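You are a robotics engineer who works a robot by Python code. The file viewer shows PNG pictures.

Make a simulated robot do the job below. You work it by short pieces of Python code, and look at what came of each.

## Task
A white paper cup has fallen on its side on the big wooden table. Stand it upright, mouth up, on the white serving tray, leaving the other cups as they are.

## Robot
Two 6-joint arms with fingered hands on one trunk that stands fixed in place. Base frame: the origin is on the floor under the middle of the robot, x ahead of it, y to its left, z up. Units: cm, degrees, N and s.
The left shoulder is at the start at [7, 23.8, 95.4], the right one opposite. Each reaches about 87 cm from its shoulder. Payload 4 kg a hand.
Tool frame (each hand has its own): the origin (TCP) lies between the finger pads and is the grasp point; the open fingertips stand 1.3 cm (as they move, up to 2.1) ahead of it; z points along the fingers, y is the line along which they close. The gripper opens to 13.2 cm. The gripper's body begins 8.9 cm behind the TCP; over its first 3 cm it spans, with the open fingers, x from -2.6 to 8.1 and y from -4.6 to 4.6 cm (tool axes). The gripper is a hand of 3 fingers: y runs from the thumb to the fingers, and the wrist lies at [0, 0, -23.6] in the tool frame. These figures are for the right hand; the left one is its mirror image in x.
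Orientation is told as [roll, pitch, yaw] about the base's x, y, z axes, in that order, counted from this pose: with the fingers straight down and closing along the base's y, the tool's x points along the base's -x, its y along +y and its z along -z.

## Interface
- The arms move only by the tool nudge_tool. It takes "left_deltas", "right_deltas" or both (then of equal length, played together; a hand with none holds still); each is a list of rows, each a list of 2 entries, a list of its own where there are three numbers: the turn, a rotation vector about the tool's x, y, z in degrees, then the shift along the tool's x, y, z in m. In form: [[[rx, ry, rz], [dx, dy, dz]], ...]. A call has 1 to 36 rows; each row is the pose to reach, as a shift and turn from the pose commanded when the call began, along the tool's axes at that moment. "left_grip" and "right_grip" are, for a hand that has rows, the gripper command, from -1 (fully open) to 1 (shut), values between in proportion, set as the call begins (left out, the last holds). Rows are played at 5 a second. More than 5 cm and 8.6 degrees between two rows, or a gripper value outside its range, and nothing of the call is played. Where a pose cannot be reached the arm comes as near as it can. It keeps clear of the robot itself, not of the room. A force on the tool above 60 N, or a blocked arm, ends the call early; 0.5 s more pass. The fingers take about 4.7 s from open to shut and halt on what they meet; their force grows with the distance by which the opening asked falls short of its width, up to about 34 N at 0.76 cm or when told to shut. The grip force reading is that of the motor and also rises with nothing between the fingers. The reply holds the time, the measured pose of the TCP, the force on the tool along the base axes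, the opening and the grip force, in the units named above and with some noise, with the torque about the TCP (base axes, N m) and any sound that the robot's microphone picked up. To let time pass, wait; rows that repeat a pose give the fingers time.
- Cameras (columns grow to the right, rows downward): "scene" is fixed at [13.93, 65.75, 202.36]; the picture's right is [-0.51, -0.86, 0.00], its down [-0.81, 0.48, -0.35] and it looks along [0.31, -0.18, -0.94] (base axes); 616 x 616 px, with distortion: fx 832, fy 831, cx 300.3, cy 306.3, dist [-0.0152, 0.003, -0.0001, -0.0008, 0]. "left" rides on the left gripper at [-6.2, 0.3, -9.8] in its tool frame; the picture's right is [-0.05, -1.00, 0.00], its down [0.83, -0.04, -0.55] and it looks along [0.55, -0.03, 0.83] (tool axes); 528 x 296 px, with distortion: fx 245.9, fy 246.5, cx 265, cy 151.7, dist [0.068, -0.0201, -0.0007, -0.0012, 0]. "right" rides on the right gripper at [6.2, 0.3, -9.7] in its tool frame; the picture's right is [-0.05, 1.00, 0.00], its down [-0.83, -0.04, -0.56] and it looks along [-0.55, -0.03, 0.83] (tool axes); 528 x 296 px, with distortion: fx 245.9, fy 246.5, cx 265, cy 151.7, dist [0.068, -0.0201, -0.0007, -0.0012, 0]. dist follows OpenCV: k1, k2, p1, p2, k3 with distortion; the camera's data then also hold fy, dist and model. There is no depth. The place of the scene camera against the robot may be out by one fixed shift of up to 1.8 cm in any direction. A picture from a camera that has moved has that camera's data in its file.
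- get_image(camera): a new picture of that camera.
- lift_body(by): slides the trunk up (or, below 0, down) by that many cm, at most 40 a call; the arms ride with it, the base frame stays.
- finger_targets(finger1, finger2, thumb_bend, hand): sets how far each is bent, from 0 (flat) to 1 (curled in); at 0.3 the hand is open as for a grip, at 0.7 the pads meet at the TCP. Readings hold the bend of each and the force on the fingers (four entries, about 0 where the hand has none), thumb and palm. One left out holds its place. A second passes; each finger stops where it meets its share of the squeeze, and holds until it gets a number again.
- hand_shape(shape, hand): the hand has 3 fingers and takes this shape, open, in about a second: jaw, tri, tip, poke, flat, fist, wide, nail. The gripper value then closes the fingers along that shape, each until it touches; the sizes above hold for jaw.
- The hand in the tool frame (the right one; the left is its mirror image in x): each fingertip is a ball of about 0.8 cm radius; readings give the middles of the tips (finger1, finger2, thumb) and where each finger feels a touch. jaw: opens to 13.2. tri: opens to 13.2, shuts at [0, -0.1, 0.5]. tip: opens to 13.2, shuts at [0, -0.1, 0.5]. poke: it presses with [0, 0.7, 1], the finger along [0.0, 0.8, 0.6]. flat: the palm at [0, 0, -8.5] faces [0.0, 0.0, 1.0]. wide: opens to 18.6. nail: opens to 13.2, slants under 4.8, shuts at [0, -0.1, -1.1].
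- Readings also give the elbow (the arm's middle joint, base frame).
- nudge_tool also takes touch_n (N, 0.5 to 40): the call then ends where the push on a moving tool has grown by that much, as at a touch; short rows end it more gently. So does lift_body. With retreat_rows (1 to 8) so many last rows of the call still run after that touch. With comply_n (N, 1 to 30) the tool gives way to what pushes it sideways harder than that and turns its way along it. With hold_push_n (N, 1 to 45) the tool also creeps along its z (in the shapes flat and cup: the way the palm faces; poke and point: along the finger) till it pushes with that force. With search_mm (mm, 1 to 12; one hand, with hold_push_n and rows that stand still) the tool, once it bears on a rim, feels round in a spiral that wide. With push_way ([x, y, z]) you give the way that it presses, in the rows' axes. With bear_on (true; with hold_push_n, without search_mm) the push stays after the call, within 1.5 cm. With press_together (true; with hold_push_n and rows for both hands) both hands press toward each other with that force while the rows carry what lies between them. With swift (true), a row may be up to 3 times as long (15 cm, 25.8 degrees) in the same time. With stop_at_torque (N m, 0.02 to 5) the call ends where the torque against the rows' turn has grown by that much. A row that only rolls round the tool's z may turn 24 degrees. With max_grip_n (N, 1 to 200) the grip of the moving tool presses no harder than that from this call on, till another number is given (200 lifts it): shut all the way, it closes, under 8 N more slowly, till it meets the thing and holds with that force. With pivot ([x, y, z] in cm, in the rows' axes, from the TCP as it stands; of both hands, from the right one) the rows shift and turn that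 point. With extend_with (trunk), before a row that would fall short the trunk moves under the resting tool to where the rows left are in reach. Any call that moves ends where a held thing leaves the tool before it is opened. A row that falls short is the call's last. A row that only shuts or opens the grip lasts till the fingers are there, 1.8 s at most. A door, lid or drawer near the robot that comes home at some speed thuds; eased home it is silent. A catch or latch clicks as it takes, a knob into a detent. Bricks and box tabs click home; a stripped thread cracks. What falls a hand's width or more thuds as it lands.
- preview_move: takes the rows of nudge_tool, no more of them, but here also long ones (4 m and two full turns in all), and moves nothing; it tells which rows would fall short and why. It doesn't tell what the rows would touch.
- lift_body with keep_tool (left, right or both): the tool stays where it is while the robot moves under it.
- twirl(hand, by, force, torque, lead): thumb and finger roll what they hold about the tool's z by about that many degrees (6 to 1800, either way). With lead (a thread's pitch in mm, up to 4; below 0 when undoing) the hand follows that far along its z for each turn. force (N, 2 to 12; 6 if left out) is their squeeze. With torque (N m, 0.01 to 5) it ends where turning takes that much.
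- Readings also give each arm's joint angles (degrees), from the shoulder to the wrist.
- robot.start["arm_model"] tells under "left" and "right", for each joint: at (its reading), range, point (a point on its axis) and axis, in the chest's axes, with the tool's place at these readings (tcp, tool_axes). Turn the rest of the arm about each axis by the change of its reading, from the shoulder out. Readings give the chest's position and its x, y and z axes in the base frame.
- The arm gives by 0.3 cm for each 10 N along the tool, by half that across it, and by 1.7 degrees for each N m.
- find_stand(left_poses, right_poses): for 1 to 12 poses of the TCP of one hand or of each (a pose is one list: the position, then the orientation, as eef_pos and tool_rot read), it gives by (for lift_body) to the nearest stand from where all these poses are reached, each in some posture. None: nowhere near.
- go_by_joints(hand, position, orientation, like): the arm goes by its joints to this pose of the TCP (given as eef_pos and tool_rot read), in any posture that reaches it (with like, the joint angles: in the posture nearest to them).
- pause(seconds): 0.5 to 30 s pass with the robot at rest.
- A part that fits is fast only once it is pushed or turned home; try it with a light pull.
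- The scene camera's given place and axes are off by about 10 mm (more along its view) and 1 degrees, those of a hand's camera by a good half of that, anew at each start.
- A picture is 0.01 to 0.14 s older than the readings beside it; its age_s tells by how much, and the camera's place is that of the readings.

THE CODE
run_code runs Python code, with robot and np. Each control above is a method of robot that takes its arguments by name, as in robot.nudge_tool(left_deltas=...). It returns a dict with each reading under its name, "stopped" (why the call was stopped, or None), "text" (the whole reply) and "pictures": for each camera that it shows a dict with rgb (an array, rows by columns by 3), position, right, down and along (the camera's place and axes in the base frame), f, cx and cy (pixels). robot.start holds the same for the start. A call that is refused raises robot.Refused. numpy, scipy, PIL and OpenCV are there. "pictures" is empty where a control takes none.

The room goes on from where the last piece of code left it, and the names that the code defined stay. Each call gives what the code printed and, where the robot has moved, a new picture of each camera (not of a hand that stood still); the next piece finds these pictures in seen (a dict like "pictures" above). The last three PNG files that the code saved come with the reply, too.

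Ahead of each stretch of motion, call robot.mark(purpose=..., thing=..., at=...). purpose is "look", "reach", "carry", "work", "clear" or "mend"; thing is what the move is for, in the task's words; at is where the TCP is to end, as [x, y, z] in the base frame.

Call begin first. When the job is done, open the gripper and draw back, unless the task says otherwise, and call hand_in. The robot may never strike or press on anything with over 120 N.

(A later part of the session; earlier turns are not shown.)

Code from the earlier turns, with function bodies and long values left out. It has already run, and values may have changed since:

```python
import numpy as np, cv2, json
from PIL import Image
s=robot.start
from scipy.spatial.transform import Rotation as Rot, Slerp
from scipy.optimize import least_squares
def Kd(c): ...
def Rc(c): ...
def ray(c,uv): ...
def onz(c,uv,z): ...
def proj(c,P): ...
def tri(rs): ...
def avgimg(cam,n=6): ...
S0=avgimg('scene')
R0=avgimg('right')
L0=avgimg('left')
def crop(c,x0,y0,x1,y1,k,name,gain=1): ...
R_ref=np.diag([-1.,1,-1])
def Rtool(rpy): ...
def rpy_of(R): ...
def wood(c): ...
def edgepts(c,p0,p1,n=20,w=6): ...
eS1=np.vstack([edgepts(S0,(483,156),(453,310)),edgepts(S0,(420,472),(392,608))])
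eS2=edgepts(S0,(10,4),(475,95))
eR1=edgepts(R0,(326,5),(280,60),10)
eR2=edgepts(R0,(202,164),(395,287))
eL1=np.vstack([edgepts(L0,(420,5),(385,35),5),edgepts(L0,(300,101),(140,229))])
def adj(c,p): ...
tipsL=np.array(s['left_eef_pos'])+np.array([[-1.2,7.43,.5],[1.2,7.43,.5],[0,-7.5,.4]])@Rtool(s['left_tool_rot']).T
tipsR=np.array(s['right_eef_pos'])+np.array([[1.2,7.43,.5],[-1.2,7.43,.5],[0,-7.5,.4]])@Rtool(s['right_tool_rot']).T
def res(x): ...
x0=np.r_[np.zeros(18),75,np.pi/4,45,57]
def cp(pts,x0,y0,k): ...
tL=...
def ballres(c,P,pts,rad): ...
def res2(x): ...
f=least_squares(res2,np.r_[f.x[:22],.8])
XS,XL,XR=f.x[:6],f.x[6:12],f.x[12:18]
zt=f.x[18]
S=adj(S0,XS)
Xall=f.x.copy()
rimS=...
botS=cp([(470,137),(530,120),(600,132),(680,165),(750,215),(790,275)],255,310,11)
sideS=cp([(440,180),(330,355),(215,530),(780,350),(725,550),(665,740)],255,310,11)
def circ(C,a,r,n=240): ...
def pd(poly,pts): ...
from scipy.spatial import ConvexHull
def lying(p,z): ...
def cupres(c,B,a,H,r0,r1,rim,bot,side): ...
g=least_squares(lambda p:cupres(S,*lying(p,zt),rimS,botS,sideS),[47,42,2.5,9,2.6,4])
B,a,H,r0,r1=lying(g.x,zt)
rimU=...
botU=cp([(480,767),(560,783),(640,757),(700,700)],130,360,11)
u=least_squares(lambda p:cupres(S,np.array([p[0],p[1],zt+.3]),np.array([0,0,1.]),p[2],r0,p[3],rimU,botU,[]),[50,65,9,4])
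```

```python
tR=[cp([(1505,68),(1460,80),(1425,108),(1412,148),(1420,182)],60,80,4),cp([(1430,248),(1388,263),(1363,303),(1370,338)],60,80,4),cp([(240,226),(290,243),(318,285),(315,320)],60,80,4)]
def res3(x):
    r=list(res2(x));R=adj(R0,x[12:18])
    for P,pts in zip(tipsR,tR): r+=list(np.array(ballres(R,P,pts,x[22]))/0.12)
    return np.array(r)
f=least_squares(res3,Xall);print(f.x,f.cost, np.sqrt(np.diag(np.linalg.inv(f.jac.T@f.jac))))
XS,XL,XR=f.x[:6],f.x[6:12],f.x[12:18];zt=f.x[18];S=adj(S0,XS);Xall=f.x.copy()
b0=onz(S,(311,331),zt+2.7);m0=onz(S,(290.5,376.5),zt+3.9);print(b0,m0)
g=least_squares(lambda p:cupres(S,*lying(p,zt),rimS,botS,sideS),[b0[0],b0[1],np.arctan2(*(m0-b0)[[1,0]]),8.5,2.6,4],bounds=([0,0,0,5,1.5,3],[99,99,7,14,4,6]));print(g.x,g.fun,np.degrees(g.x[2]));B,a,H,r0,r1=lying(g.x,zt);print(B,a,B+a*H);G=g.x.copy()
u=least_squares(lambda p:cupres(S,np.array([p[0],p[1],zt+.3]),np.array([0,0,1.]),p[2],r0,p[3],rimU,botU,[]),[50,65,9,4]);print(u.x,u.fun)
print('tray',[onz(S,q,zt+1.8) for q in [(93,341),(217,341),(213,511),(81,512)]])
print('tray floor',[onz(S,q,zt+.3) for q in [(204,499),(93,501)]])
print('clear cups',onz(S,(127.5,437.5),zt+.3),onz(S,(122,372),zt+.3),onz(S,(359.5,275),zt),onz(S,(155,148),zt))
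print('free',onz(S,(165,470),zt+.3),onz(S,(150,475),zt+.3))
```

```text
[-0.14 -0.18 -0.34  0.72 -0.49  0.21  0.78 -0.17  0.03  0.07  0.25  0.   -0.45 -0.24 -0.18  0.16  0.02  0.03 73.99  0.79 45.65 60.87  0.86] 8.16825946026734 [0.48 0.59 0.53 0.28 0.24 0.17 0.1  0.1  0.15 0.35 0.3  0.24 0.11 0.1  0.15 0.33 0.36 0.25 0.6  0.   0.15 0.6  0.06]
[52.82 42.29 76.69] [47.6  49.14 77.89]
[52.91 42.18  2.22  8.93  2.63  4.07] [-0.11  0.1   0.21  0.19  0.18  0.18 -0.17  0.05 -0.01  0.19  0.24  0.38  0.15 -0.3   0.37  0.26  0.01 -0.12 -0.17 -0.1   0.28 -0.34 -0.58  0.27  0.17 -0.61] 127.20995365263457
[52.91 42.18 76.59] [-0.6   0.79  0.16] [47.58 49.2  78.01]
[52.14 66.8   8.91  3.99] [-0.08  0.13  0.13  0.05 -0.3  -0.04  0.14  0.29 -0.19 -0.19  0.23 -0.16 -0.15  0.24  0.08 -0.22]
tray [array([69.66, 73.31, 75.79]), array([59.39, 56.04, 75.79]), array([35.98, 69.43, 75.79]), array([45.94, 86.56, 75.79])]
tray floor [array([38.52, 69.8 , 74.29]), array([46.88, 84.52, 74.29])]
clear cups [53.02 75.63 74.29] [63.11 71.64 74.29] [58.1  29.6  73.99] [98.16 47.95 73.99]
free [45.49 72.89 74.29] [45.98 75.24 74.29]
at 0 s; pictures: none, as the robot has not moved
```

```python
AM=s['arm_model']['left'];CP=np.array(s['chest position']);CA=np.array(s['chest axes']).T
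def fk(q):
    R=np.eye(3);t=np.zeros(3);pts=[]
    for i in range(7):
        p=np.array(AM['point'][i]);ax=np.array(AM['axis'][i]);pts.append(R@p+t)
        if np.linalg.norm(ax)>0:
            Ri=Rot.from_rotvec(ax/np.linalg.norm(ax)*np.radians(q[i]-AM['at'][i])).as_matrix();t=t+R@(p-Ri@p);R=R@Ri
    return CA@(R@np.array(AM['tcp'])+t)+CP, CA@R@np.array(AM['tool_axes']).T, np.array(pts)@CA.T+CP
idx=[0,1,3,4,5,6];rg=np.array(AM['range'])[idx]
def ik(P,R,q0):
    def rr(x):
        q=np.zeros(7);q[idx]=x;p,r,_=fk(q);return np.r_[p-P,20*Rot.from_matrix(r@R.T).as_rotvec()]
    o=least_squares(rr,np.clip(np.array(q0)[idx],rg[:,0]+.01,rg[:,1]-.01),bounds=(rg[:,0],rg[:,1]));q=np.zeros(7);q[idx]=o.x;return q,np.linalg.norm(o.fun)
print(fk(AM['at'])[:2])
def graspR(az,phi,side=1):
    h=np.array([np.cos(az),np.sin(az),0]);ph=np.radians(phi);z=-np.sin(ph)*h-np.cos(ph)*np.array([0,0,1.])
    x=-side*(np.cos(ph)*h-np.sin(ph)*np.array([0,0,1.]));return np.array([x,np.cross(z,x),z]).T
def placeR(Rg,a,head):
    ax=np.cross(a,[0,0,1.]);R=Rot.from_rotvec(ax/np.linalg.norm(ax)*np.arccos(a[2])).as_matrix()@Rg
    return Rot.from_euler('z',np.radians(head)-np.arctan2(R[1,2],R[0,2])).as_matrix()@R
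P0=np.array(s['left_eef_pos']);Rs=Rtool(s['left_tool_rot'])
def track(keys,q,n=6,pr=True):
    for (Pa,Ra),(Pb,Rb) in zip(keys[:-1],keys[1:]):
        sl=Slerp([0,1],Rot.from_matrix([Ra,Rb]))
        for t in np.linspace(0,1,n+1)[1:]:
            q,e=ik(Pa+(Pb-Pa)*t,sl(t).as_matrix(),q);pts=fk(q)[2]
            if pr: print('  ',q.round(0),round(e,2),'elbow',pts[3].round(0),'wrist',pts[5].round(0))
        if pr: print('  -- turn',np.degrees(Rot.from_matrix(Ra.T@Rb).magnitude()).round(0))
    return q
for side in (1,-1):
    Rg=graspR(G[2],30,side);Pg=B+a*5.3;Rp=placeR(Rg,a,15);Pp=np.array([44.2,71.8,zt+.3+5.3])
    print('side',side,rpy_of(Rg),rpy_of(Rp))
    track([(P0,Rs),(Pg-12*Rg[:,2],Rg),(Pg,Rg),(Pg+[0,0,10],Rg),(Pp+[-2,-1,8],Rp),(Pp,Rp),(Pp-12*Rp[:,2],Rp)],np.array(AM['at']),4)
```

```text
(array([34.86, 43.06, 99.15]), array([[-1.,  0.,  0.],
       [ 0.,  1.,  0.],
       [-0.,  0., -1.]]))
side 1 [  0.    30.   127.21] [ -0.   -50.87  15.  ]
   [  8. 127.   0.  96. -43.  96. -53.] 0.0 elbow [  7.  49. 115.] wrist [ 39.  49. 119.]
   [  5. 120.   0.  90. -42.  93. -27.] 0.0 elbow [  9.  51. 112.] wrist [ 40.  54. 116.]
   [  6. 111.   0.  86. -46.  89.   2.] 0.0 elbow [  9.  54. 107.] wrist [ 40.  58. 112.]
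   [ 17.  95.   0.  87. -61.  89.  37.] 0.0 elbow [ 9. 56. 99.] wrist [ 39.  61. 108.]
  -- turn 129.0
   [ 17.  90.   0.  89. -66.  89.  40.] 0.03 elbow [10. 56. 96.] wrist [ 40.  59. 106.]
   [ 16.  87.   0.  91. -69.  86.  41.] 0.0 elbow [10. 56. 95.] wrist [ 41.  58. 103.]
   [ 17.  81.   0.  93. -76.  87.  43.] 0.0 elbow [11. 55. 91.] wrist [ 42.  57. 100.]
   [ 18.  75.   0.  94. -81.  88.  44.] 0.0 elbow [12. 55. 89.] wrist [43. 56. 98.]
  -- turn 0.0
   [ 23.  73.   0.  93. -83.  93.  46.] 0.0 elbow [13. 54. 88.] wrist [ 43.  56. 100.]
   [ 30.  71.   0.  92. -85.  99.  48.] 0.0 elbow [15. 54. 88.] wrist [ 43.  56. 103.]
   [ 36.  68.   0.  91. -87. 106.  49.] 0.0 elbow [17. 53. 87.] wrist [ 43.  56. 105.]
   [ 43.  65.   0.  89. -90. 112.  50.] 0.0 elbow [19. 53. 87.] wrist [ 43.  56. 108.]
  -- turn 0.0
   [ 41.  71.   0.  91. -98. 113.  16.] 0.0 elbow [16. 54. 89.] wrist [ 41.  56. 110.]
   [ 25.  90.   0.  92. -93.  94. -15.] 1.53 elbow [10. 56. 97.] wrist [ 38.  57. 110.]
   [ 26.  90.   0.  85. -99.  91. -52.] 5.4 elbow [10. 56. 97.] wrist [ 38.  62. 110.]
   [  28.   90.    0.   62.  -89.   84. -106.] 8.52 elbow [10. 56. 97.] wrist [ 33.  73. 109.]
  -- turn 130.0
   [  23.   90.    0.   61.  -85.   80. -108.] 8.65 elbow [10. 56. 97.] wrist [ 34.  74. 107.]
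   [  18.   90.    0.   59.  -82.   76. -111.] 8.69 elbow [10. 56. 96.] wrist [ 34.  75. 104.]
   [  13.   90.    0.   58.  -78.   71. -113.] 8.63 elbow [10. 56. 96.] wrist [ 34.  75. 102.]
   [   8.   90.    0.   57.  -73.   66. -116.] 8.46 elbow [10. 56. 96.] wrist [35. 75. 99.]
  -- turn 0.0
   [  14.   90.    0.   55.  -76.   75. -116.] 9.66 elbow [10. 56. 96.] wrist [ 33.  76. 102.]
   [  21.   90.    0.   54.  -80.   83. -117.] 10.68 elbow [10. 56. 97.] wrist [ 32.  77. 105.]
   [  29.   90.    0.   53.  -84.   91. -117.] 11.54 elbow [10. 56. 97.] wrist [ 30.  77. 108.]
   [  36.   90.    0.   52.  -88.   99. -117.] 12.22 elbow [ 9. 56. 97.] wrist [ 28.  78. 111.]
  -- turn 0.0
side -1 [ -0.   -30.   -52.79] [   0.     50.87 -165.  ]
   [ 18. 121.   0. 104. -53.  93. -90.] 0.0 elbow [  5.  51. 112.] wrist [ 35.  47. 120.]
   [  23.  106.    0.  102.  -62.   95. -102.] 0.0 elbow [  6.  55. 105.] wrist [ 36.  51. 116.]
   [  29.   90.    0.   96.  -72.  101. -118.] 0.18 elbow [10. 56. 97.] wrist [ 37.  56. 112.]
   [  27.   85.    0.   87.  -72.   98. -139.] 0.0 elbow [11. 56. 94.] wrist [ 39.  61. 108.]
  -- turn 60.0
   [  17.   90.    0.   89.  -66.   89. -140.] 0.04 elbow [10. 56. 96.] wrist [ 40.  59. 106.]
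   [  15.   87.    0.   91.  -69.   86. -139.] 0.0 elbow [10. 56. 95.] wrist [ 41.  58. 103.]
   [  17.   81.    0.   93.  -76.   87. -137.] 0.0 elbow [11. 55. 91.] wrist [ 42.  57. 100.]
   [  18.   75.    0.   94.  -81.   88. -136.] 0.0 elbow [12. 55. 89.] wrist [43. 56. 98.]
  -- turn 0.0
   [  23.   73.    0.   93.  -83.   93. -134.] 0.0 elbow [13. 54. 88.] wrist [ 43.  56. 100.]
   [  30.   71.    0.   92.  -85.   99. -132.] 0.0 elbow [15. 54. 88.] wrist [ 43.  56. 103.]
   [  36.   68.    0.   91.  -87.  106. -131.] 0.0 elbow [17. 53. 87.] wrist [ 43.  56. 105.]
   [  43.   65.    0.   89.  -90.  112. -130.] 0.0 elbow [19. 53. 87.] wrist [ 43.  56. 108.]
  -- turn 0.0
   [  41.   71.    0.   91.  -98.  113. -164.] 0.0 elbow [16. 54. 89.] wrist [ 41.  56. 110.]
   [  16.   99.    0.  103.  -95.   86. -172.] 5.74 elbow [  9.  55. 101.] wrist [ 39.  51. 109.]
   [  -0.  110.    0.  110. -115.   76. -172.] 12.87 elbow [ 10.  54. 107.] wrist [ 41.  46. 104.]
   [ -17.  110.    0.  108. -145.   70. -172.] 19.43 elbow [ 13.  54. 105.] wrist [42. 47. 94.]
  -- turn 130.0
   [ -20.  108.    0.  105. -149.   66. -172.] 18.8 elbow [ 13.  54. 104.] wrist [42. 49. 92.]
   [ -23.  106.    0.  103. -153.   61. -172.] 18.07 elbow [ 13.  55. 103.] wrist [42. 51. 89.]
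   [ -26.  104.    0.   99. -158.   55. -172.] 17.24 elbow [ 13.  55. 101.] wrist [41. 53. 86.]
   [ -30.  101.    0.   93. -164.   43. -172.] 16.26 elbow [13. 55. 99.] wrist [40. 57. 84.]
  -- turn 0.0
   [ -26.  104.    0.  103. -156.   62. -172.] 18.21 elbow [ 13.  55. 101.] wrist [41. 51. 87.]
   [ -22.  107.    0.  109. -150.   73. -172.] 19.85 elbow [ 13.  54. 103.] wrist [41. 47. 89.]
   [ -17.  109.    0.  115. -144.   82. -172.] 21.28 elbow [ 13.  54. 104.] wrist [40. 44. 92.]
   [ -12.  111.    0.  120. -138.   89. -172.] 22.52 elbow [ 12.  54. 106.] wrist [40. 41. 95.]
  -- turn 0.0
at 0 s; pictures: none, as the robot has not moved
```

```python
CP0=CP.copy()
print(robot.find_stand(left_poses=[list(Pp)+list(rpy_of(placeR(graspR(G[2],30),a,15)))])['text'])
for phi in (30,38):
  Rg=graspR(G[2],phi);Rp=placeR(Rg,a,18)
  poses={'start':(P0,Rs),'pre':(Pg-6*Rg[:,2]+[0,0,8],Rg),'grasp':(Pg,Rg),'up':(Pg+[0,0,8],Rg),'prepl':(Pp+[0,0,5],Rp),'place':(Pp,Rp),'back':(Pp-9*Rp[:,2],Rp)}
  for lift in (0,32,38):
    CP=CP0+[0,0,lift];print('phi',phi,'lift',lift)
    for n,(P,R) in poses.items():
        o=[]
        for q2 in (120,60):
            best=None
            for q1 in (-30,20):
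              for q5 in (-90,-20):
                q,e=ik(P,R,[q1,q2,0,70,q5,70,0 if n in('pre','grasp','up') else -80])
                if best is None or e<best[1]-1e-3: best=(q,e)
            o.append(f"{best[0].round(0)} {best[1]:.1f}")
        print('   ',n,*o)
CP=CP0.copy()
print([onz(S,q,0) for q in [(490,153),(615,180)]])
```

```text
by: -30.0
phi 30 lift 0
    start [ 16. 134.   0. 105. -44.  95. -79.] 0.0 [ 16. 134.   0. 105. -44.  95. -79.] 0.0
    pre [  2. 113.   0.  86. -42.  77.  31.] 0.0 [  2. 113.   0.  86. -42.  77.  31.] 0.0
    grasp [-10. 105.   0.  94. -50.  61.  32.] 0.0 [-10. 105.   0.  94. -50.  61.  32.] 0.0
    up [ -5. 113.   0.  91. -42.  68.  32.] 0.0 [ -5. 113.   0.  91. -42.  68.  32.] 0.0
    prepl [  20.   90.    0.   64.  -88.   75. -102.] 8.0 [  20.   90.    0.   64.  -88.   75. -102.] 8.0
    place [   9.   90.    0.   61.  -80.   66. -107.] 8.7 [   9.   90.    0.   61.  -80.   66. -107.] 8.7
    back [  29.   90.    0.   58.  -89.   91. -108.] 11.9 [  29.   90.    0.   58.  -89.   91. -108.] 11.9
phi 30 lift 32
    start [-10.  90.   0. 122. -94.  87. -58.] 2.1 [-10.  90.   0. 122. -94.  87. -58.] 2.1
    pre [-50. 114.   0.  85. -13.  36.  -8.] 0.0 [ -1.  66.   0.  85. -88.  71.  28.] 0.0
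    grasp [   8.   43.    0.   67. -108.   72.   15.] 0.0 [   8.   43.    0.   67. -108.   72.   15.] 0.0
    up [   5.   52.    0.   80. -101.   75.   26.] 0.0 [   5.   52.    0.   80. -101.   75.   26.] 0.0
    prepl [ -36.   76.    0.   74.  -23.    2. -161.] 0.0 [ -36.   76.    0.   74.  -23.    2. -161.] 0.0
    place [ -20.   60.    0.   64.  -69.   11. -134.] 0.0 [ -20.   60.    0.   64.  -69.   11. -134.] 0.0
    back [-66.  89.   0.  79. -84. -29. -79.] 2.9 [-66.  89.   0.  79. -84. -29. -79.] 2.9
phi 30 lift 38
    start [ -21.   90.    0.  120. -100.   75.  -58.] 1.2 [ -21.   90.    0.  120. -100.   75.  -58.] 1.2
    pre [  1.  56.   0.  78. -96.  72.  22.] 0.0 [  1.  56.   0.  78. -96.  72.  22.] 0.0
    grasp [  13.   37.    0.   53. -111.   68.    4.] 0.0 [  13.   37.    0.   53. -111.   68.    4.] 0.0
    up [   7.   45.    0.   71. -106.   73.   18.] 0.0 [   7.   45.    0.   71. -106.   73.   18.] 0.0
    prepl [ -18.   58.    0.   61.  -68.   12. -138.] 0.0 [ -18.   58.    0.   61.  -68.   12. -138.] 0.0
    place [  -6.   49.    0.   46.  -58.   18. -162.] 0.0 [  -6.   49.    0.   46.  -58.   18. -162.] 0.0
    back [ -45.   71.    0.   76. -105.   -9.  -81.] 0.0 [ -45.   71.    0.   76. -105.   -9.  -81.] 0.0
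phi 38 lift 0
    start [ 16. 134.   0. 105. -44.  95. -79.] 0.0 [ 16. 134.   0. 105. -44.  95. -79.] 0.0
    pre [ 17.  95.   0.  86. -55.  85.  37.] 0.0 [ 17.  95.   0.  86. -55.  85.  37.] 0.0
    grasp [  1.  90.   0.  91. -59.  69.  33.] 0.4 [  1.  90.   0.  91. -59.  69.  33.] 0.4
    up [  5.  99.   0.  91. -50.  72.  34.] 0.0 [  5.  99.   0.  91. -50.  72.  34.] 0.0
    prepl [ 20.  90.   0.  66. -92.  79. -98.] 6.0 [ 20.  90.   0.  66. -92.  79. -98.] 6.0
    place [  10.   90.    0.   64.  -86.   71. -100.] 6.8 [  10.   90.    0.   64.  -86.   71. -100.] 6.8
    back [  30.   90.    0.   64.  -94.   94. -100.] 9.2 [  29.   90.    0.   64.  -94.   94. -100.] 9.2
phi 38 lift 32
    start [-10.  90.   0. 122. -94.  87. -58.] 2.1 [-10.  90.   0. 122. -94.  87. -58.] 2.1
    pre [-54. 112.   0.  81.   3.  40. -25.] 0.0 [ -7.  68.   0.  81. -74.  65.  17.] 0.0
    grasp [  7.  44.   0.  62. -96.  69.   6.] 0.0 [  7.  44.   0.  62. -96.  69.   6.] 0.0
    up [  2.  54.   0.  77. -89.  70.  18.] 0.0 [  2.  54.   0.  77. -89.  70.  18.] 0.0
    prepl [-33.  78.   0.  73. -83.  12. -99.] 0.0 [-33.  78.   0.  73. -83.  12. -99.] 0.0
    place [ -17.   62.    0.   64.  -92.   21. -111.] 0.0 [ -17.   62.    0.   64.  -92.   21. -111.] 0.0
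    back [ -58.   90.    0.   74. -119.  -14.  -46.] 4.1 [ -58.   90.    0.   74. -119.  -14.  -46.] 4.1
phi 38 lift 38
    start [ -21.   90.    0.  120. -100.   75.  -58.] 1.2 [ -21.   90.    0.  120. -100.   75.  -58.] 1.2
    pre [ -1.  57.   0.  73. -83.  68.  12.] 0.0 [ -1.  57.   0.  73. -83.  68.  12.] 0.0
    grasp [  15.   37.    0.   45. -100.   67.   -6.] 0.0 [  15.   37.    0.   45. -100.   67.   -6.] 0.0
    up [  6.  46.   0.  67. -95.  69.  10.] 0.0 [  6.  46.   0.  67. -95.  69.  10.] 0.0
    prepl [ -15.   60.    0.   62.  -92.   21. -114.] 0.0 [ -15.   60.    0.   62.  -92.   21. -114.] 0.0
    place [  -4.   51.    0.   48.  -86.   24. -134.] 0.0 [  -4.   51.    0.   48.  -86.   24. -134.] 0.0
    back [ -49.   79.    0.   77. -108.   -2.  -69.] 0.0 [ -49.   79.    0.   77. -108.   -2.  -69.] 0.0
[array([ 96.43, -42.86,   0.  ]), array([ 71.47, -67.7 ,   0.  ])]
at 0 s; pictures: scene
```

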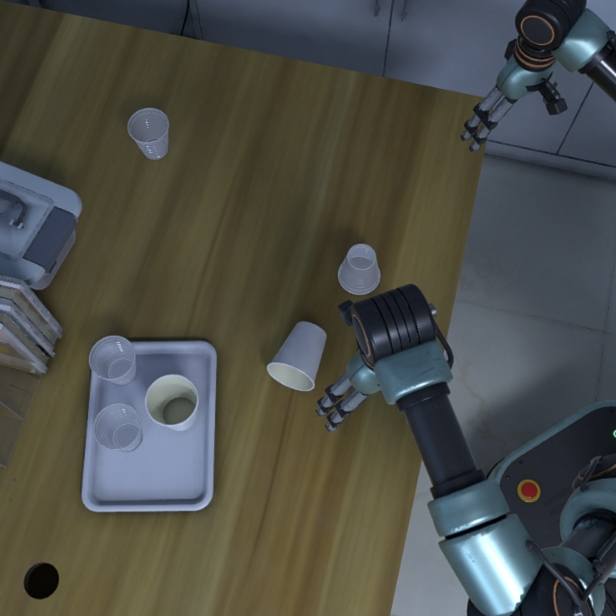

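```python
# finger joints seen in the left camera, in tool axes
L=adj(L0,XL)
for uv,x in (((427,164),-1.0),((442,224),-1.05),((48,124),-2.2),((4,179),-2.25)):
    o,r=ray(L,uv);o=Rs.T@(o-P0);r=Rs.T@r;print(o+r*(x-o[0])/r[0])
for phi in (30,35):
  Rg=graspR(G[2],phi)
  for hd in (-5,5,15):
    Rp=placeR(Rg,a,hd)
    for lift in (31,34,37):
        CP=CP0+[0,0,lift];o=[];q=[-10,55,0,55,-85,25,-130]
        for P in (Pp,Pp+[0,0,6],Pp-5*Rp[:,2]+[0,0,6]):
            q,e=ik(P,Rp,q);o.append(f"{q[idx].round(0)} {e:.1f}")
        print(phi,hd,lift,*o)
CP=CP0.copy()
```

```text
[-1.   -7.07 -1.75]
[-1.05 -5.78 -4.79]
[-2.2   6.54 -2.11]
[-2.25  5.55 -4.93]
30 -5 31 [  -6.   60.   45.  -53.   41. -172.] 1.1 [ -19.   70.   54.  -36.   38. -172.] 0.6 [ -26.   77.   51.  -28.   46. -172.] 3.0
30 -5 34 [  -2.   56.   41.  -58.   41. -172.] 1.9 [ -12.   64.   49.  -45.   40. -172.] 0.6 [ -24.   73.   53.  -32.   42. -172.] 2.4
30 -5 37 [   1.   53.   37.  -63.   40. -172.] 2.9 [  -6.   60.   45.  -53.   41. -172.] 1.1 [ -21.   69.   52.  -37.   40. -172.] 2.1
30 5 31 [ -15.   61.   54.  -44.   28. -169.] 0.0 [ -32.   76.   65.  -20.   21. -172.] 0.6 [ -36.   81.   58.  -14.   33. -172.] 4.2
30 5 34 [  -7.   55.   45.  -50.   31. -172.] 0.2 [ -24.   68.   61.  -34.   23. -169.] 0.0 [ -35.   77.   61.  -18.   28. -172.] 3.0
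30 5 37 [  -1.   51.   39.  -56.   33. -172.] 1.0 [ -15.   61.   54.  -44.   28. -169.] 0.0 [ -32.   73.   62.  -23.   24. -172.] 1.9
30 15 31 [ -22.   63.   63.  -55.   13. -147.] 0.0 [ -38.   80.   72.   -9.    7. -172.] 0.9 [ -42.   84.   66.   -4.   19. -172.] 5.4
30 15 34 [ -14.   56.   56.  -57.   17. -154.] 0.0 [ -31.   71.   70.  -38.    8. -153.] 0.0 [ -41.   80.   70.   -7.   11. -172.] 3.7
30 15 37 [  -7.   51.   47.  -55.   21. -165.] 0.0 [ -22.   63.   63.  -55.   13. -147.] 0.0 [ -39.   75.   72.  -13.    7. -172.] 2.2
35 -5 31 [  -3.   59.   42.  -58.   45. -171.] 0.0 [ -21.   73.   57.  -41.   37. -166.] 0.0 [ -32.   81.   54.  -23.   43. -172.] 2.2
35 -5 34 [   2.   55.   36.  -64.   45. -172.] 0.7 [ -11.   65.   50.  -52.   41. -167.] 0.0 [ -30.   77.   56.  -28.   39. -172.] 1.3
35 -5 37 [   5.   52.   33.  -68.   43. -172.] 1.8 [  -3.   59.   42.  -58.   45. -171.] 0.0 [ -25.   71.   55.  -36.   38. -172.] 0.6
35 5 31 [ -14.   62.   55.  -58.   29. -155.] 0.0 [ -37.   81.   67.  -21.   20. -166.] 0.0 [ -41.   85.   60.  -10.   32. -172.] 3.6
35 5 34 [  -6.   56.   46.  -62.   33. -161.] 0.0 [ -23.   69.   61.  -49.   25. -153.] 0.0 [ -40.   82.   63.  -13.   26. -172.] 2.2
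35 5 37 [   3.   51.   35.  -63.   37. -170.] 0.0 [ -14.   62.   55.  -58.   29. -155.] 0.0 [ -38.   77.   65.  -18.   21. -172.] 0.8
35 15 31 [ -20.   64.   64.  -75.   18. -127.] 0.0 [ -45.   86.   73.   -1.    6. -172.] 0.4 [ -46.   88.   66.    1.   20. -172.] 5.0
35 15 34 [ -13.   57.   57.  -76.   21. -135.] 0.0 [ -29.   73.   70.  -67.   13. -123.] 0.0 [ -46.   85.   71.   -2.   12. -172.] 3.2
35 15 37 [  -6.   52.   48.  -73.   23. -147.] 0.0 [ -20.   64.   64.  -75.   18. -127.] 0.0 [ -44.   81.   73.   -6.    7. -172.] 1.4
at 0 s; pictures: none, as the robot has not moved
```

```python
PHI=38;LIFT=36;HD=10;S_G=4.9;Z0=0.5
Rg=graspR(G[2],PHI);Pg=B+a*S_G-Z0*Rg[:,2];Rp=placeR(Rg,a,HD)
TU=np.array([59.39-35.98,56.04-69.43,0]);TU/=np.linalg.norm(TU);TV=np.array([-TU[1],TU[0],0]);TO=np.array([35.98,69.43,zt+.3])
Bp=TO+5.8*TU+6.2*TV;Pp=Bp+[0,0,S_G]-Z0*Rp[:,2];print(Pg,Bp,Pp,rpy_of(Rg),rpy_of(Rp))
P1=np.array([44.,48,97]);R1=Rtool([0,0,60])
CP=CP0.copy();q=track([(P0,Rs),(P1,R1)],np.array(AM['at']),3)
for l in np.linspace(0,LIFT,7)[1:]:
    CP=CP0+[0,0,l];q,e=ik(P1,R1,q);print(l,q.round(0),round(e,2),fk(q)[2][3])
Ppre=Pg-11*Rg[:,2]+[0,0,1.5]
qpre,e=ik(Ppre,Rg,[-8,62,0,70,-75,60,10]);print(Ppre,qpre,e)
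for t in np.linspace(0,1,9):
    p,r,pts=fk(q+(qpre-q)*t);print(p,rpy_of(r),'cam',p+r@[-8,0,-9.8])
Ptop=np.array([46.5,53,91.]);
sl=Slerp([0,1],Rot.from_matrix([Rg,Rp]))
q=track([(Ppre,Rg),(Pg,Rg),(Pg+[0,0,7],Rg),(np.array([43,58,90.]),sl(.55).as_matrix()),(Pp+[-1.5,-1,6],Rp),(Pp,Rp),(Pp-3*Rp[:,2]+[0,0,6],Rp)],qpre,4)
```

```text
[49.79 46.27 77.76] [44.09 71.93 74.29] [43.76 71.87 79.56] [  0.    38.   127.21] [ -0.   -42.87  10.  ]
   [  9. 136.   0.  99. -44.  92. -64.] 0.0 elbow [  7.  46. 119.] wrist [ 38.  45. 122.]
   [  1. 138.   0.  92. -42.  90. -48.] 0.0 elbow [  9.  45. 119.] wrist [ 41.  46. 121.]
   [ -6. 140.   0.  85. -40.  88. -33.] 0.0 elbow [ 13.  44. 120.] wrist [ 44.  48. 121.]
  -- turn 60.0
6.0 [ -6. 134.   0.  93. -47.  82. -28.] 0.0 [ 12.44  46.92 123.12]
12.0 [ -9. 127.   0.  98. -54.  77. -23.] 0.0 [ 12.84  49.22 126.24]
18.0 [-13. 122.   0. 102. -61.  71. -20.] 0.0 [ 13.69  50.91 129.39]
24.0 [-20. 119.   0. 103. -65.  64. -17.] 0.0 [ 15.17  51.66 133.25]
30.0 [-30. 121.   0. 102. -67.  54. -17.] 0.0 [ 17.77  51.33 138.09]
36.0 [-43. 125.   0. 100. -63.  42. -18.] 0.0 [ 21.66  49.98 143.01]
[45.7  51.67 87.93] [ -4.3   60.25   0.    70.28 -77.98  67.15   6.94] 4.463367304787324e-13
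[44. 48. 97.] [-0. -0. 60.] cam [ 48.    54.93 106.8 ]
[44.85 51.08 98.03] [-4.47  0.64 69.44] cam [ 46.98  58.94 107.71]
[45.11 53.76 98.4 ] [-8.34  3.03 78.63] cam [ 45.39  62.37 107.66]
[44.98 55.84 98.05] [-11.18   6.97  87.36] cam [ 43.5   65.02 106.62]
[44.69 57.13 96.95] [-12.68  12.18  95.6 ] cam [ 41.58  66.71 104.61]
[44.44 57.47 95.2 ] [-12.56  18.3  103.42] cam [ 39.91  67.28 101.77]
[44.44 56.72 92.96] [-10.59  24.93 111.07] cam [38.69 66.63 98.32]
[44.83 54.8  90.44] [ -6.5   31.66 118.87] cam [38.11 64.71 94.53]
[45.7  51.67 87.93] [  0.    38.   127.21] cam [38.24 61.49 90.73]
   [ -0.  54.   0.  67. -85.  68.   6.] 0.0 elbow [ 10.  50. 113.] wrist [ 38.  62. 104.]
   [  4.  49.   0.  64. -90.  69.   5.] 0.0 elbow [ 11.  48. 111.] wrist [ 39.  61. 101.]
   [  7.  44.   0.  59. -95.  69.   3.] 0.0 elbow [ 13.  46. 109.] wrist [40. 59. 99.]
   [ 11.  40.   0.  53. -99.  68.  -0.] 0.0 elbow [ 15.  44. 108.] wrist [41. 58. 96.]
  -- turn 0.0
   [  9.  42.   0.  58. -98.  69.   3.] 0.0 elbow [ 14.  45. 108.] wrist [41. 58. 98.]
   [  8.  44.   0.  62. -97.  69.   6.] 0.0 elbow [ 13.  46. 109.] wrist [ 41.  58. 100.]
   [  6.  46.   0.  66. -95.  69.   9.] 0.0 elbow [ 12.  47. 110.] wrist [ 41.  58. 102.]
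   [  5.  48.   0.  69. -94.  70.  12.] 0.0 elbow [ 12.  48. 110.] wrist [ 41.  58. 103.]
  -- turn 0.0
   [  1.  53.   0.  74. -96.  69.   0.] 0.0 elbow [ 10.  49. 112.] wrist [ 40.  59. 106.]
   [ -6.  61.   0.  80. -96.  64. -11.] 0.0 elbow [  8.  52. 116.] wrist [ 39.  59. 109.]
   [-17.  72.   0.  86. -92.  52. -22.] 0.0 elbow [  7.  54. 121.] wrist [ 36.  59. 110.]
   [-36.  90.   0.  88. -78.  32. -37.] 1.14 elbow [  9.  56. 130.] wrist [ 35.  60. 111.]
  -- turn 73.0
   [-40.  90.   0.  85. -79.  24. -52.] 1.12 elbow [  9.  56. 130.] wrist [ 33.  61. 109.]
   [-45.  90.   0.  82. -72.  14. -73.] 0.71 elbow [  9.  56. 129.] wrist [ 31.  63. 107.]
   [ -41.   82.    0.   77.  -67.   12. -101.] 0.0 elbow [  6.  56. 126.] wrist [ 28.  65. 105.]
   [ -30.   71.    0.   68.  -57.   18. -139.] 0.0 elbow [  4.  54. 121.] wrist [ 26.  68. 103.]
  -- turn 60.0
   [ -23.   66.    0.   63.  -65.   22. -138.] 0.0 elbow [  5.  53. 118.] wrist [ 27.  68. 101.]
   [ -17.   61.    0.   58.  -69.   25. -140.] 0.0 elbow [  6.  52. 116.] wrist [ 27.  69. 100.]
   [ -11.   58.    0.   53.  -72.   27. -144.] 0.0 elbow [  7.  51. 114.] wrist [28. 69. 98.]
   [  -5.   54.    0.   47.  -73.   30. -149.] 0.0 elbow [  8.  50. 113.] wrist [28. 69. 97.]
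  -- turn 0.0
   [ -12.   59.    0.   54.  -71.   27. -143.] 0.0 elbow [  6.  51. 115.] wrist [27. 69. 99.]
   [ -19.   64.    0.   60.  -66.   24. -140.] 0.0 elbow [  5.  53. 117.] wrist [ 27.  69. 101.]
   [ -28.   70.    0.   66.  -56.   19. -141.] 0.0 elbow [  5.  54. 121.] wrist [ 26.  69. 103.]
   [ -42.   81.    0.   70.  -21.   13. -162.] 0.0 elbow [  6.  55. 126.] wrist [ 26.  69. 105.]
  -- turn 0.0
at 0 s; pictures: none, as the robot has not moved
```

```python
CP=CP0.copy();LIFT=38
cur=[P0.copy(),Rs.copy()]
def ease(t): return t*t*(3-2*t)
def seg(Pa,Ra,Pb,Rb,n,e=ease):
    sl=Slerp([0,1],Rot.from_matrix([Ra,Rb]));return [(Pa+(Pb-Pa)*e(t),sl(min(1,e(t))).as_matrix()) for t in np.linspace(0,1,n+1)[1:]]
def rows(path):
    P,R=cur;return [[list(map(float,Rot.from_matrix(R.T@r).as_rotvec(degrees=True))),list(map(float,R.T@(p-P)/100))] for p,r in path]
def show(r):
    print({k:r[k] for k in r if k in('stopped','clock','chest position') or k.startswith('left_')})
def play(path,**kw):
    r=robot.nudge_tool(left_deltas=rows(path),**kw)
    if r['stopped']: cur[:]=[np.array(r['left_eef_pos']),Rtool(r['left_tool_rot'])];print(r['text'])
    else: cur[:]=[path[-1][0].copy(),path[-1][1].copy()];show(r)
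    return r
P1=np.array([44.,48,96]);path=seg(*cur,P1,R1,11)
print(robot.preview_move(left_deltas=rows(path))['text'])
robot.mark(purpose='reach',thing='fallen white paper cup',at=[float(x) for x in Pg])
r=play(path,left_grip=-0.72)
if not r['stopped']:
    r=robot.lift_body(by=LIFT,keep_tool='left');print(r['text'])
```

```text
every row is in reach
left fingertips at the last pose, as now bent (base frame): [[38.2, 52.7, 95.6], [37.0, 50.6, 95.6], [50.5, 44.2, 95.8]]
{'stopped': None, 'clock': 3.4, 'left_eef_pos': [43.94, 47.91, 96.23], 'left_tool_rot': [-0.2, -0.3, 60.2], 'left_contact_force': [0.0, 0.2, 0.1], 'left_moment': [0.01, -0.02, 0.0], 'left_opening': 11.3, 'left_gripper_force': 0.1, 'left_shape': 'jaw', 'left_bend': [0.36, 0.36, 0.36], 'left_finger forces': [0.1, 0.0, 0.0, 0.0, 0.0, 0.0], 'left_fingertips': [[-1.18, 6.47, 0.64], [1.13, 6.49, 0.58], [-0.03, -6.58, 0.56]], 'left_joint angles': [-4.6, 139.0, 0.0, 87.5, -41.1, 86.8, -31.6], 'left_elbow': [11.65, 44.72, 119.3], 'chest position': [0.27, 0.13, 95.4]}
clock: 9.6
left_eef_pos: [44.02, 47.93, 96.06]
left_tool_rot: [-0.2, -0.1, 60.0]
left_contact_force: [0.5, -0.3, 0.5]
left_moment: [0.02, -0.03, 0.01]
left_opening: 11.27
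left_gripper_force: 0.0
left_shape: jaw
left_bend: [0.36, 0.36, 0.36]
left_finger forces: [0.0, 0.1, 0.0, 0.0, 0.1, 0.1]
left_fingertips: [[-1.18, 6.47, 0.64], [1.13, 6.49, 0.58], [-0.03, -6.58, 0.56]]
left_joint angles: [-47.5, 126.7, 0.0, 99.3, -63.0, 37.3, -17.5]
left_elbow: [23.01, 49.61, 144.2]
right_eef_pos: [62.39, 0.87, 131.17]
right_tool_rot: [-0.1, 0.1, 0.1]
right_contact_force: [-0.2, -0.2, 0.2]
right_moment: [-0.04, -0.03, 0.01]
right_opening: 13.19
right_gripper_force: 0.0
right_shape: jaw
right_bend: [0.3, 0.3, 0.3]
right_finger forces: [0.0, 0.0, 0.0, 0.0, 0.0, 0.0]
right_fingertips: [[1.2, 7.42, 0.53], [-1.2, 7.42, 0.54], [0.04, -7.48, 0.41]]
right_joint angles: [107.1, -22.6, 0.0, 8.2, 7.1, -113.9, -65.5]
right_elbow: [34.29, -11.46, 144.79]
trunk travel left (down, up): [-77.9, 16.1]
chest position: [0.48, 0.28, 133.31]
chest axes: [[1.0, 0.0, -0.0032], [0.0, 1.0, -0.0017], [0.0032, 0.0017, 1.0]]
at 10 s; pictures: scene, right, left
```

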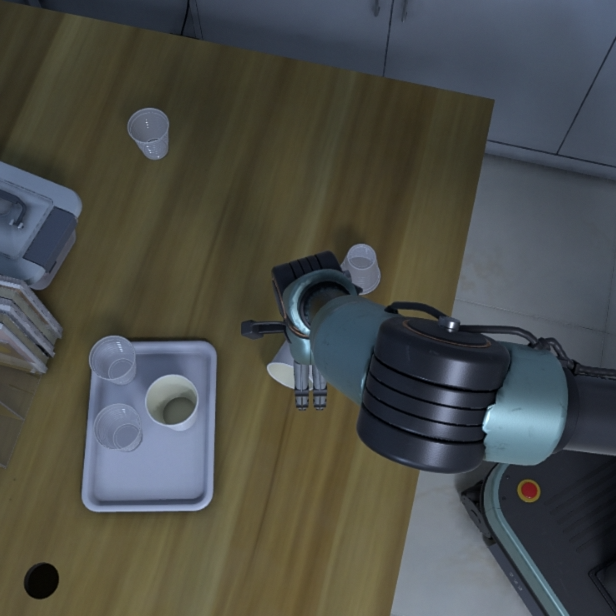

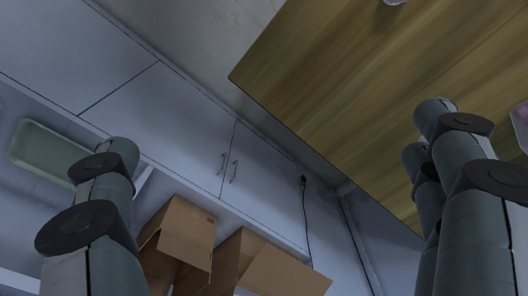

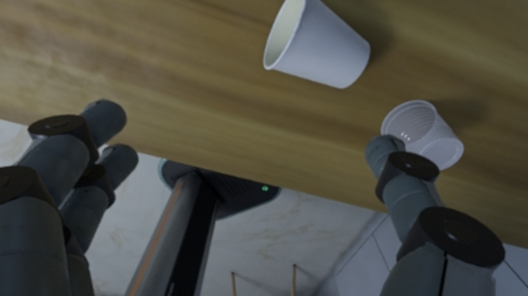

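```python
CP=np.array(r['chest position']);CA=np.array(r['chest axes']).T
L1=avgimg('left');R1c=avgimg('right');S1=avgimg('scene')
def overlay(c,curves,box,k,name,gain=1.3):
    x0,y0,x1,y1=box;im=np.clip(c['rgb'][y0:y1,x0:x1].astype(float)*gain,0,255).astype(np.uint8)
    im=np.array(Image.fromarray(im).resize(((x1-x0)*k,(y1-y0)*k),Image.BICUBIC))
    for cv in curves:
        for q in (proj(c,cv)-[x0,y0]+.5)*k-.5:
            if np.abs(q).max()<1e4: cv2.circle(im,(int(q[0]),int(q[1])),1,(255,0,0),-1)
    Image.fromarray(im).save(name)
overlay(adj(L1,XL),[circ(B,a,r0,80),circ(B+a*H,a,r1,80)],(240,0,400,110),8,'a.png')
crop(R1c,200,50,260,110,12,'b.png',1.5);crop(S1,464,70,524,130,12,'c.png',1.5)
```

```text
at 10 s; pictures: a.png, b.png, c.png
```

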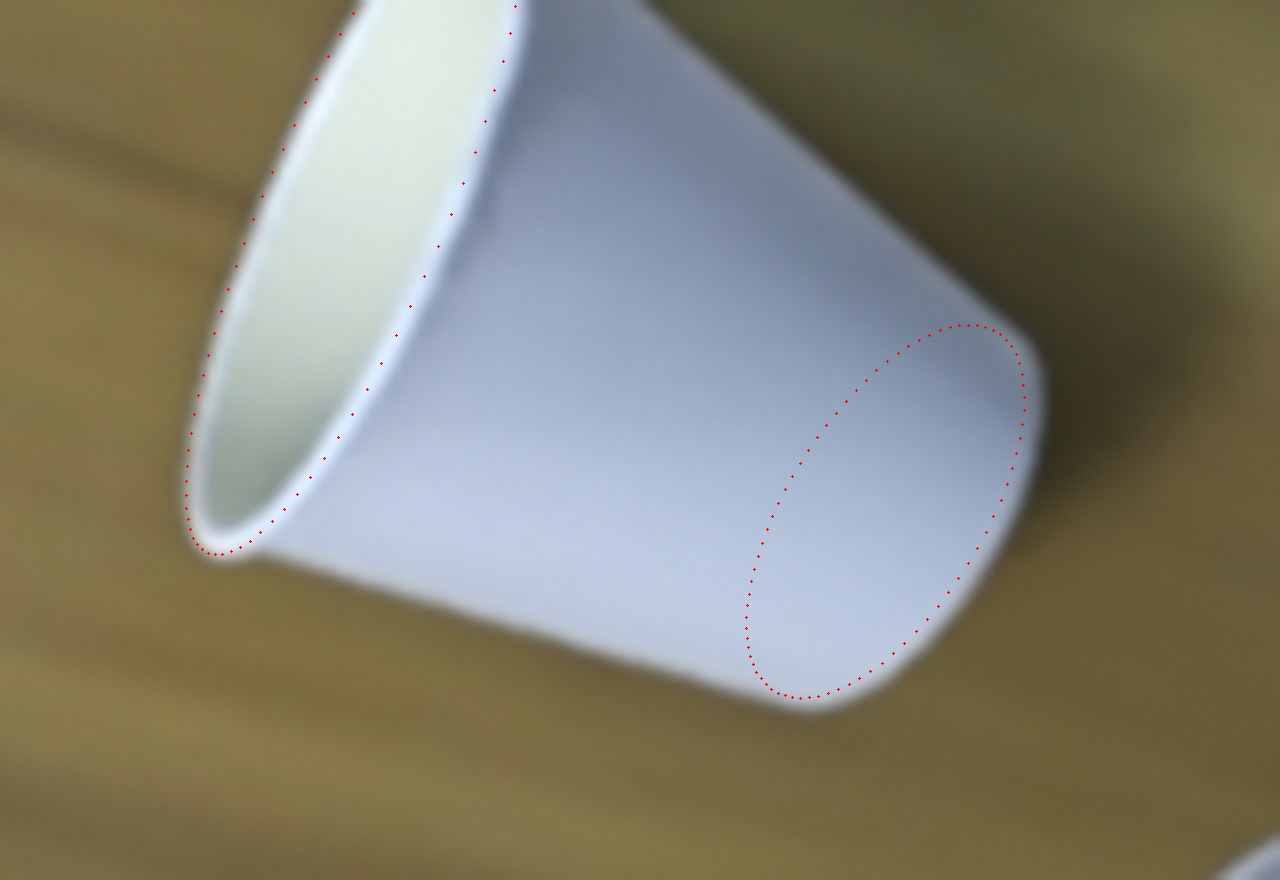

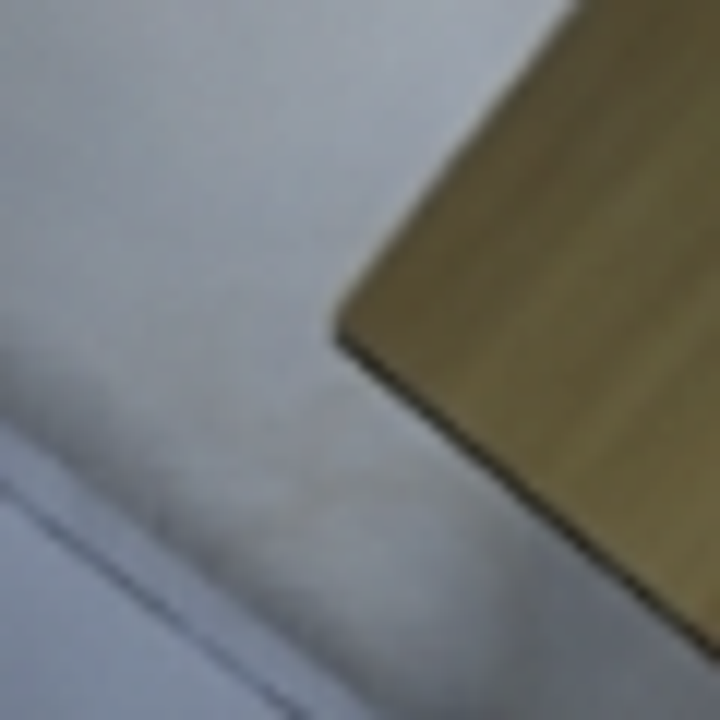

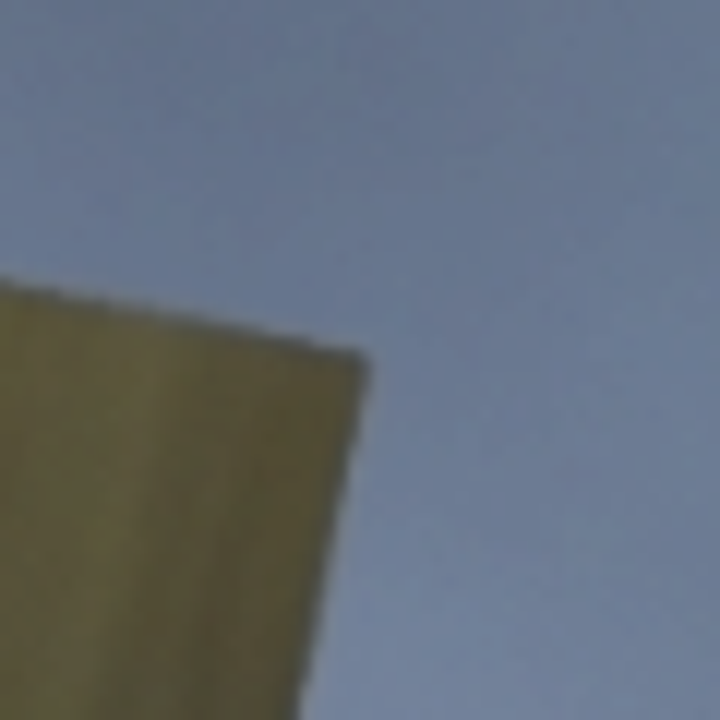

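```python
q=np.array(r['left_joint angles'])
Ppre=Pg-10*Rg[:,2]+[0,0,1.5]
qpre,e=ik(Ppre,Rg,[-8,62,0,70,-75,60,10]);print(Ppre,qpre,e)
zs=[]
for t in np.linspace(0,1,9):
    p,rr,pts=fk(q+(qpre-q)*t);zs.append(min((p+rr@v)[2] for v in ([2,7.4,1.4],[-2,7.4,1.4],[0,-7.4,1.4],[-8,0,-9])))
print(np.array(zs))
if e<.05 and min(zs)>84 and qpre[1]<80:
    r=robot.go_by_joints(hand='left',position=[float(x) for x in Ppre],orientation=[float(x) for x in rpy_of(Rg)],like=[float(x) for x in qpre]);show(r)
    cur[:]=[Ppre.copy(),Rg.copy()]
    L2=avgimg('left')
    overlay(adj(L2,XL),[circ(B,a,r0,80),circ(B+a*H,a,r1,80)],(170,0,340,150),7,'a.png')
```

```text
[46.07 51.18 87.14] [ -1.72  55.58   0.    67.01 -82.36  67.77   4.94] 1.1561153195866431e-14
[94.82 95.81 96.04 95.36 93.87 91.75 89.28 86.83 84.81]
{'stopped': None, 'clock': 13.1, 'left_eef_pos': [46.06, 51.25, 87.09], 'left_tool_rot': [0.0, 37.9, 127.4], 'left_contact_force': [-0.5, 0.3, -0.4], 'left_moment': [-0.01, 0.05, -0.01], 'left_opening': 11.27, 'left_gripper_force': 0.1, 'left_shape': 'jaw', 'left_bend': [0.36, 0.36, 0.36], 'left_finger forces': [0.1, 0.0, 0.0, 0.0, 0.1, 0.0], 'left_fingertips': [[-1.18, 6.47, 0.64], [1.13, 6.49, 0.58], [-0.03, -6.58, 0.56]], 'left_joint angles': [-2.3, 55.9, 0.0, 67.7, -82.2, 67.3, 5.4], 'left_elbow': [9.23, 50.2, 115.28], 'chest position': [0.35, 0.27, 133.37]}
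at 13 s; pictures: scene, left, a.png
```

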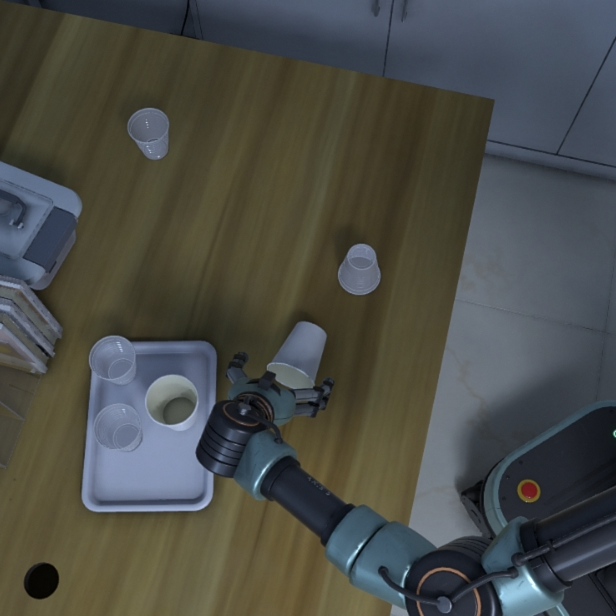

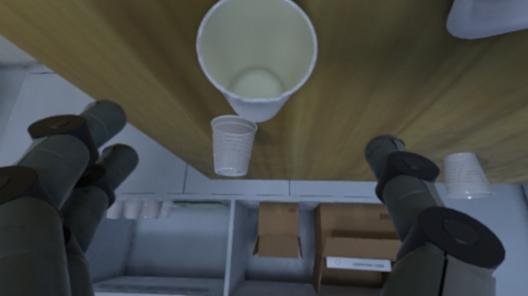

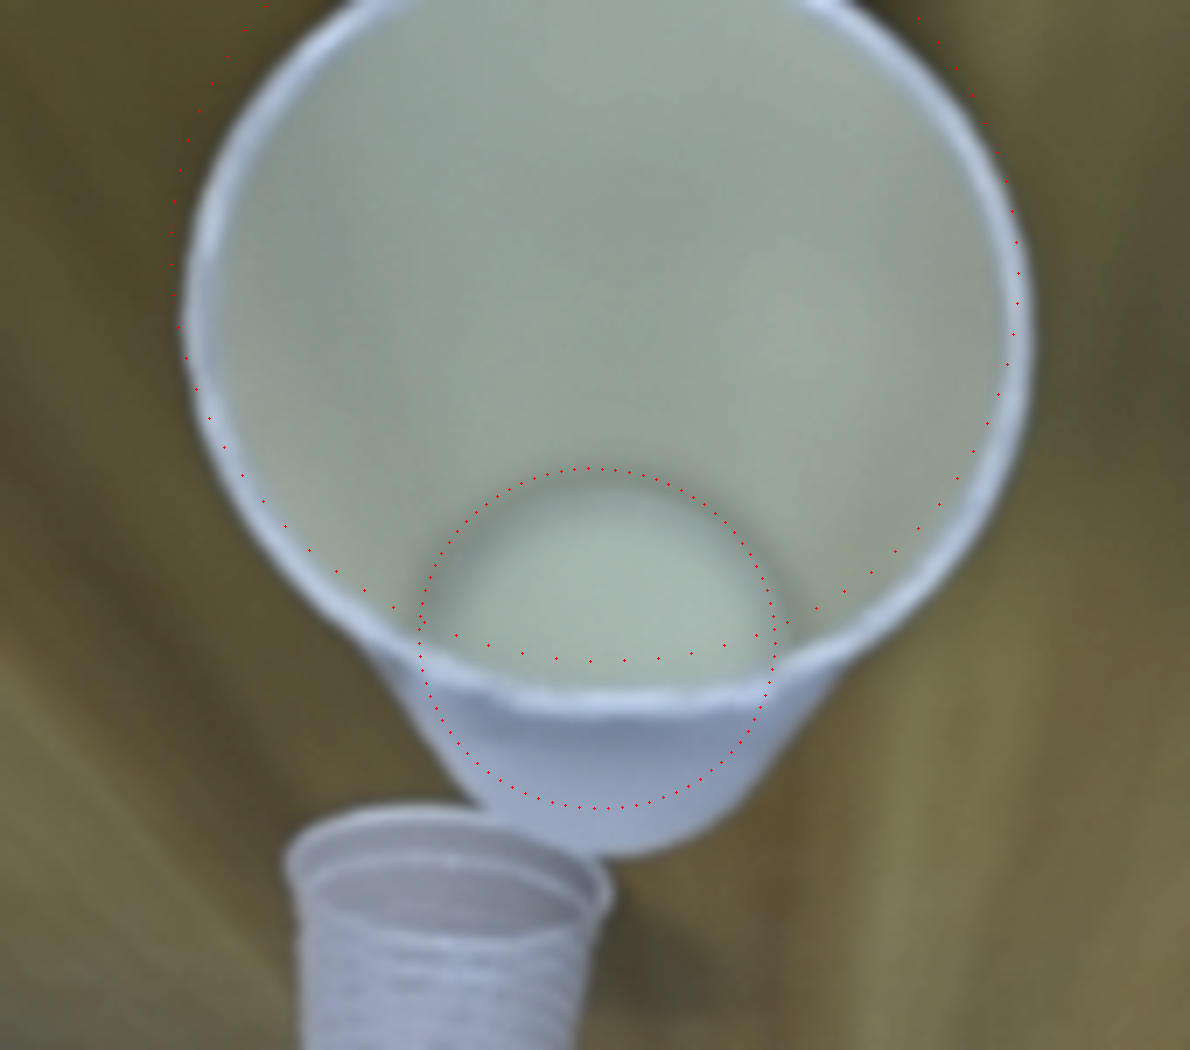

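```python
rim1=cp([(355,10),(300,120),(245,250),(205,370),(183,490),(195,548),(225,563),(320,485),(390,365),(450,245),(497,125),(528,15)],240,0,8)
bot1=cp([(1035,348),(1047,400),(1030,495),(985,580),(930,650),(870,698),(812,714)],240,0,8)
side1=cp([(665,15),(830,157),(1000,308),(300,565),(520,632),(750,700)],240,0,8)
rim2=cp([(340,8),(240,115),(192,230),(180,320),(198,440),(255,545),(340,630),(500,707),(610,720),(730,708),(870,648),(970,550),(1022,440),(1036,320),(1010,185),(945,80),(865,8)],170,0,7)
bot2=cp([(615,858),(680,843),(730,810)],170,0,7)
side2=cp([(385,680),(430,747),(465,792),(830,693),(770,770)],170,0,7)
def res4(x):
    r=list(res3(x[:23]));z=x[18];cup=lying(x[23:29],z)
    r+=list(cupres(adj(S0,x[:6]),*cup,rimS,botS,sideS)/.6)
    r+=list(cupres(adj(L1,x[6:12]),*cup,rim1,bot1,side1)/1.2)
    r+=list(cupres(adj(L2,x[6:12]),*cup,rim2,bot2,side2)/1.5)
    al,d1,d2=x[19:22];C=np.r_[d1*np.array([np.cos(al),np.sin(al)])+d2*np.array([np.sin(al),-np.cos(al)]),z]
    r+=list((proj(adj(R1c,x[12:18]),C)[0]-cp([(335,338)],200,50,12)[0])/.7)+list((proj(adj(R0,x[12:18]),C)[0]-cp([(350,497)],160,110,10)[0])/.7)+list((proj(adj(S0,x[:6]),C)[0]-cp([(372,353)],464,70,12)[0])/.7)
    return np.array(r)
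f=least_squares(res4,np.r_[Xall,G]);print(f.x,f.cost, np.sqrt(np.diag(np.linalg.inv(f.jac.T@f.jac))));print(f.fun[-82:])
XS,XL,XR=f.x[:6],f.x[6:12],f.x[12:18];zt=f.x[18];S=adj(S0,XS);X2=f.x.copy();G=f.x[23:29];B,a,H,r0,r1=lying(G,zt);print(zt,B,a,np.degrees(G[2]))
overlay(adj(L2,XL),[circ(B,a,r0,80),circ(B+a*H,a,r1,80)],(170,0,340,150),6,'a.png')
crop(L2,400,0,528,70,8,'b.png',1.5)
u=least_squares(lambda p:cupres(S,np.array([p[0],p[1],p[2]]),np.array([0,0,1.]),H,r0,r1,rimU,botU,[]),[50,65,75]);print(u.x,u.fun)
```

```text
[ 0.18  0.15 -0.25  0.94 -0.67  0.43  0.76 -0.16  0.06  0.19  0.16 -0.04 -0.41 -0.25 -0.2   0.07 -0.15  0.24 74.71  0.78 45.94 60.32  0.85 52.88 42.35  2.22
  8.85  2.66  4.05] 17.343164419454773 [0.35 0.41 0.31 0.18 0.16 0.12 0.09 0.09 0.1  0.21 0.22 0.2  0.09 0.08 0.13 0.21 0.23 0.2  0.1  0.   0.08 0.23 0.05 0.08 0.06 0.01 0.07 0.04 0.02]
[-0.4  -0.04  0.27  0.31  0.34  0.35 -0.22  0.13 -0.01  0.32  0.42  0.65  0.25 -0.56  0.18  0.26 -0.07 -0.25 -0.36 -0.42 -0.02 -0.96 -1.27  0.12  0.09 -1.06
  0.56  0.27  0.27  0.45  0.65  0.33  0.22  0.55  0.06  0.21  0.29  0.28  0.04 -0.08  0.21  0.1   0.23  0.35  0.27  0.05  0.46  0.53 -0.27  0.17  0.44 -0.44
 -0.46 -0.42 -0.12  0.28  0.18  0.05 -0.16 -0.44 -0.3   0.01  0.11  0.01 -0.11  0.25  0.17  0.01  0.24  0.15 -0.01 -0.15  0.17  0.08  0.19  0.34  0.08 -0.7
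 -0.31  0.16  0.4   0.05]
74.70833202098603 [52.88 42.35 77.34] [-0.6   0.79  0.16] 127.0577787430391
[52.93 66.82 72.67] [-0.11  0.15  0.17  0.07 -0.31 -0.07  0.11  0.26 -0.23 -0.26  0.15 -0.22 -0.04  0.34  0.15 -0.19]
at 13 s; pictures: a.png, b.png
```

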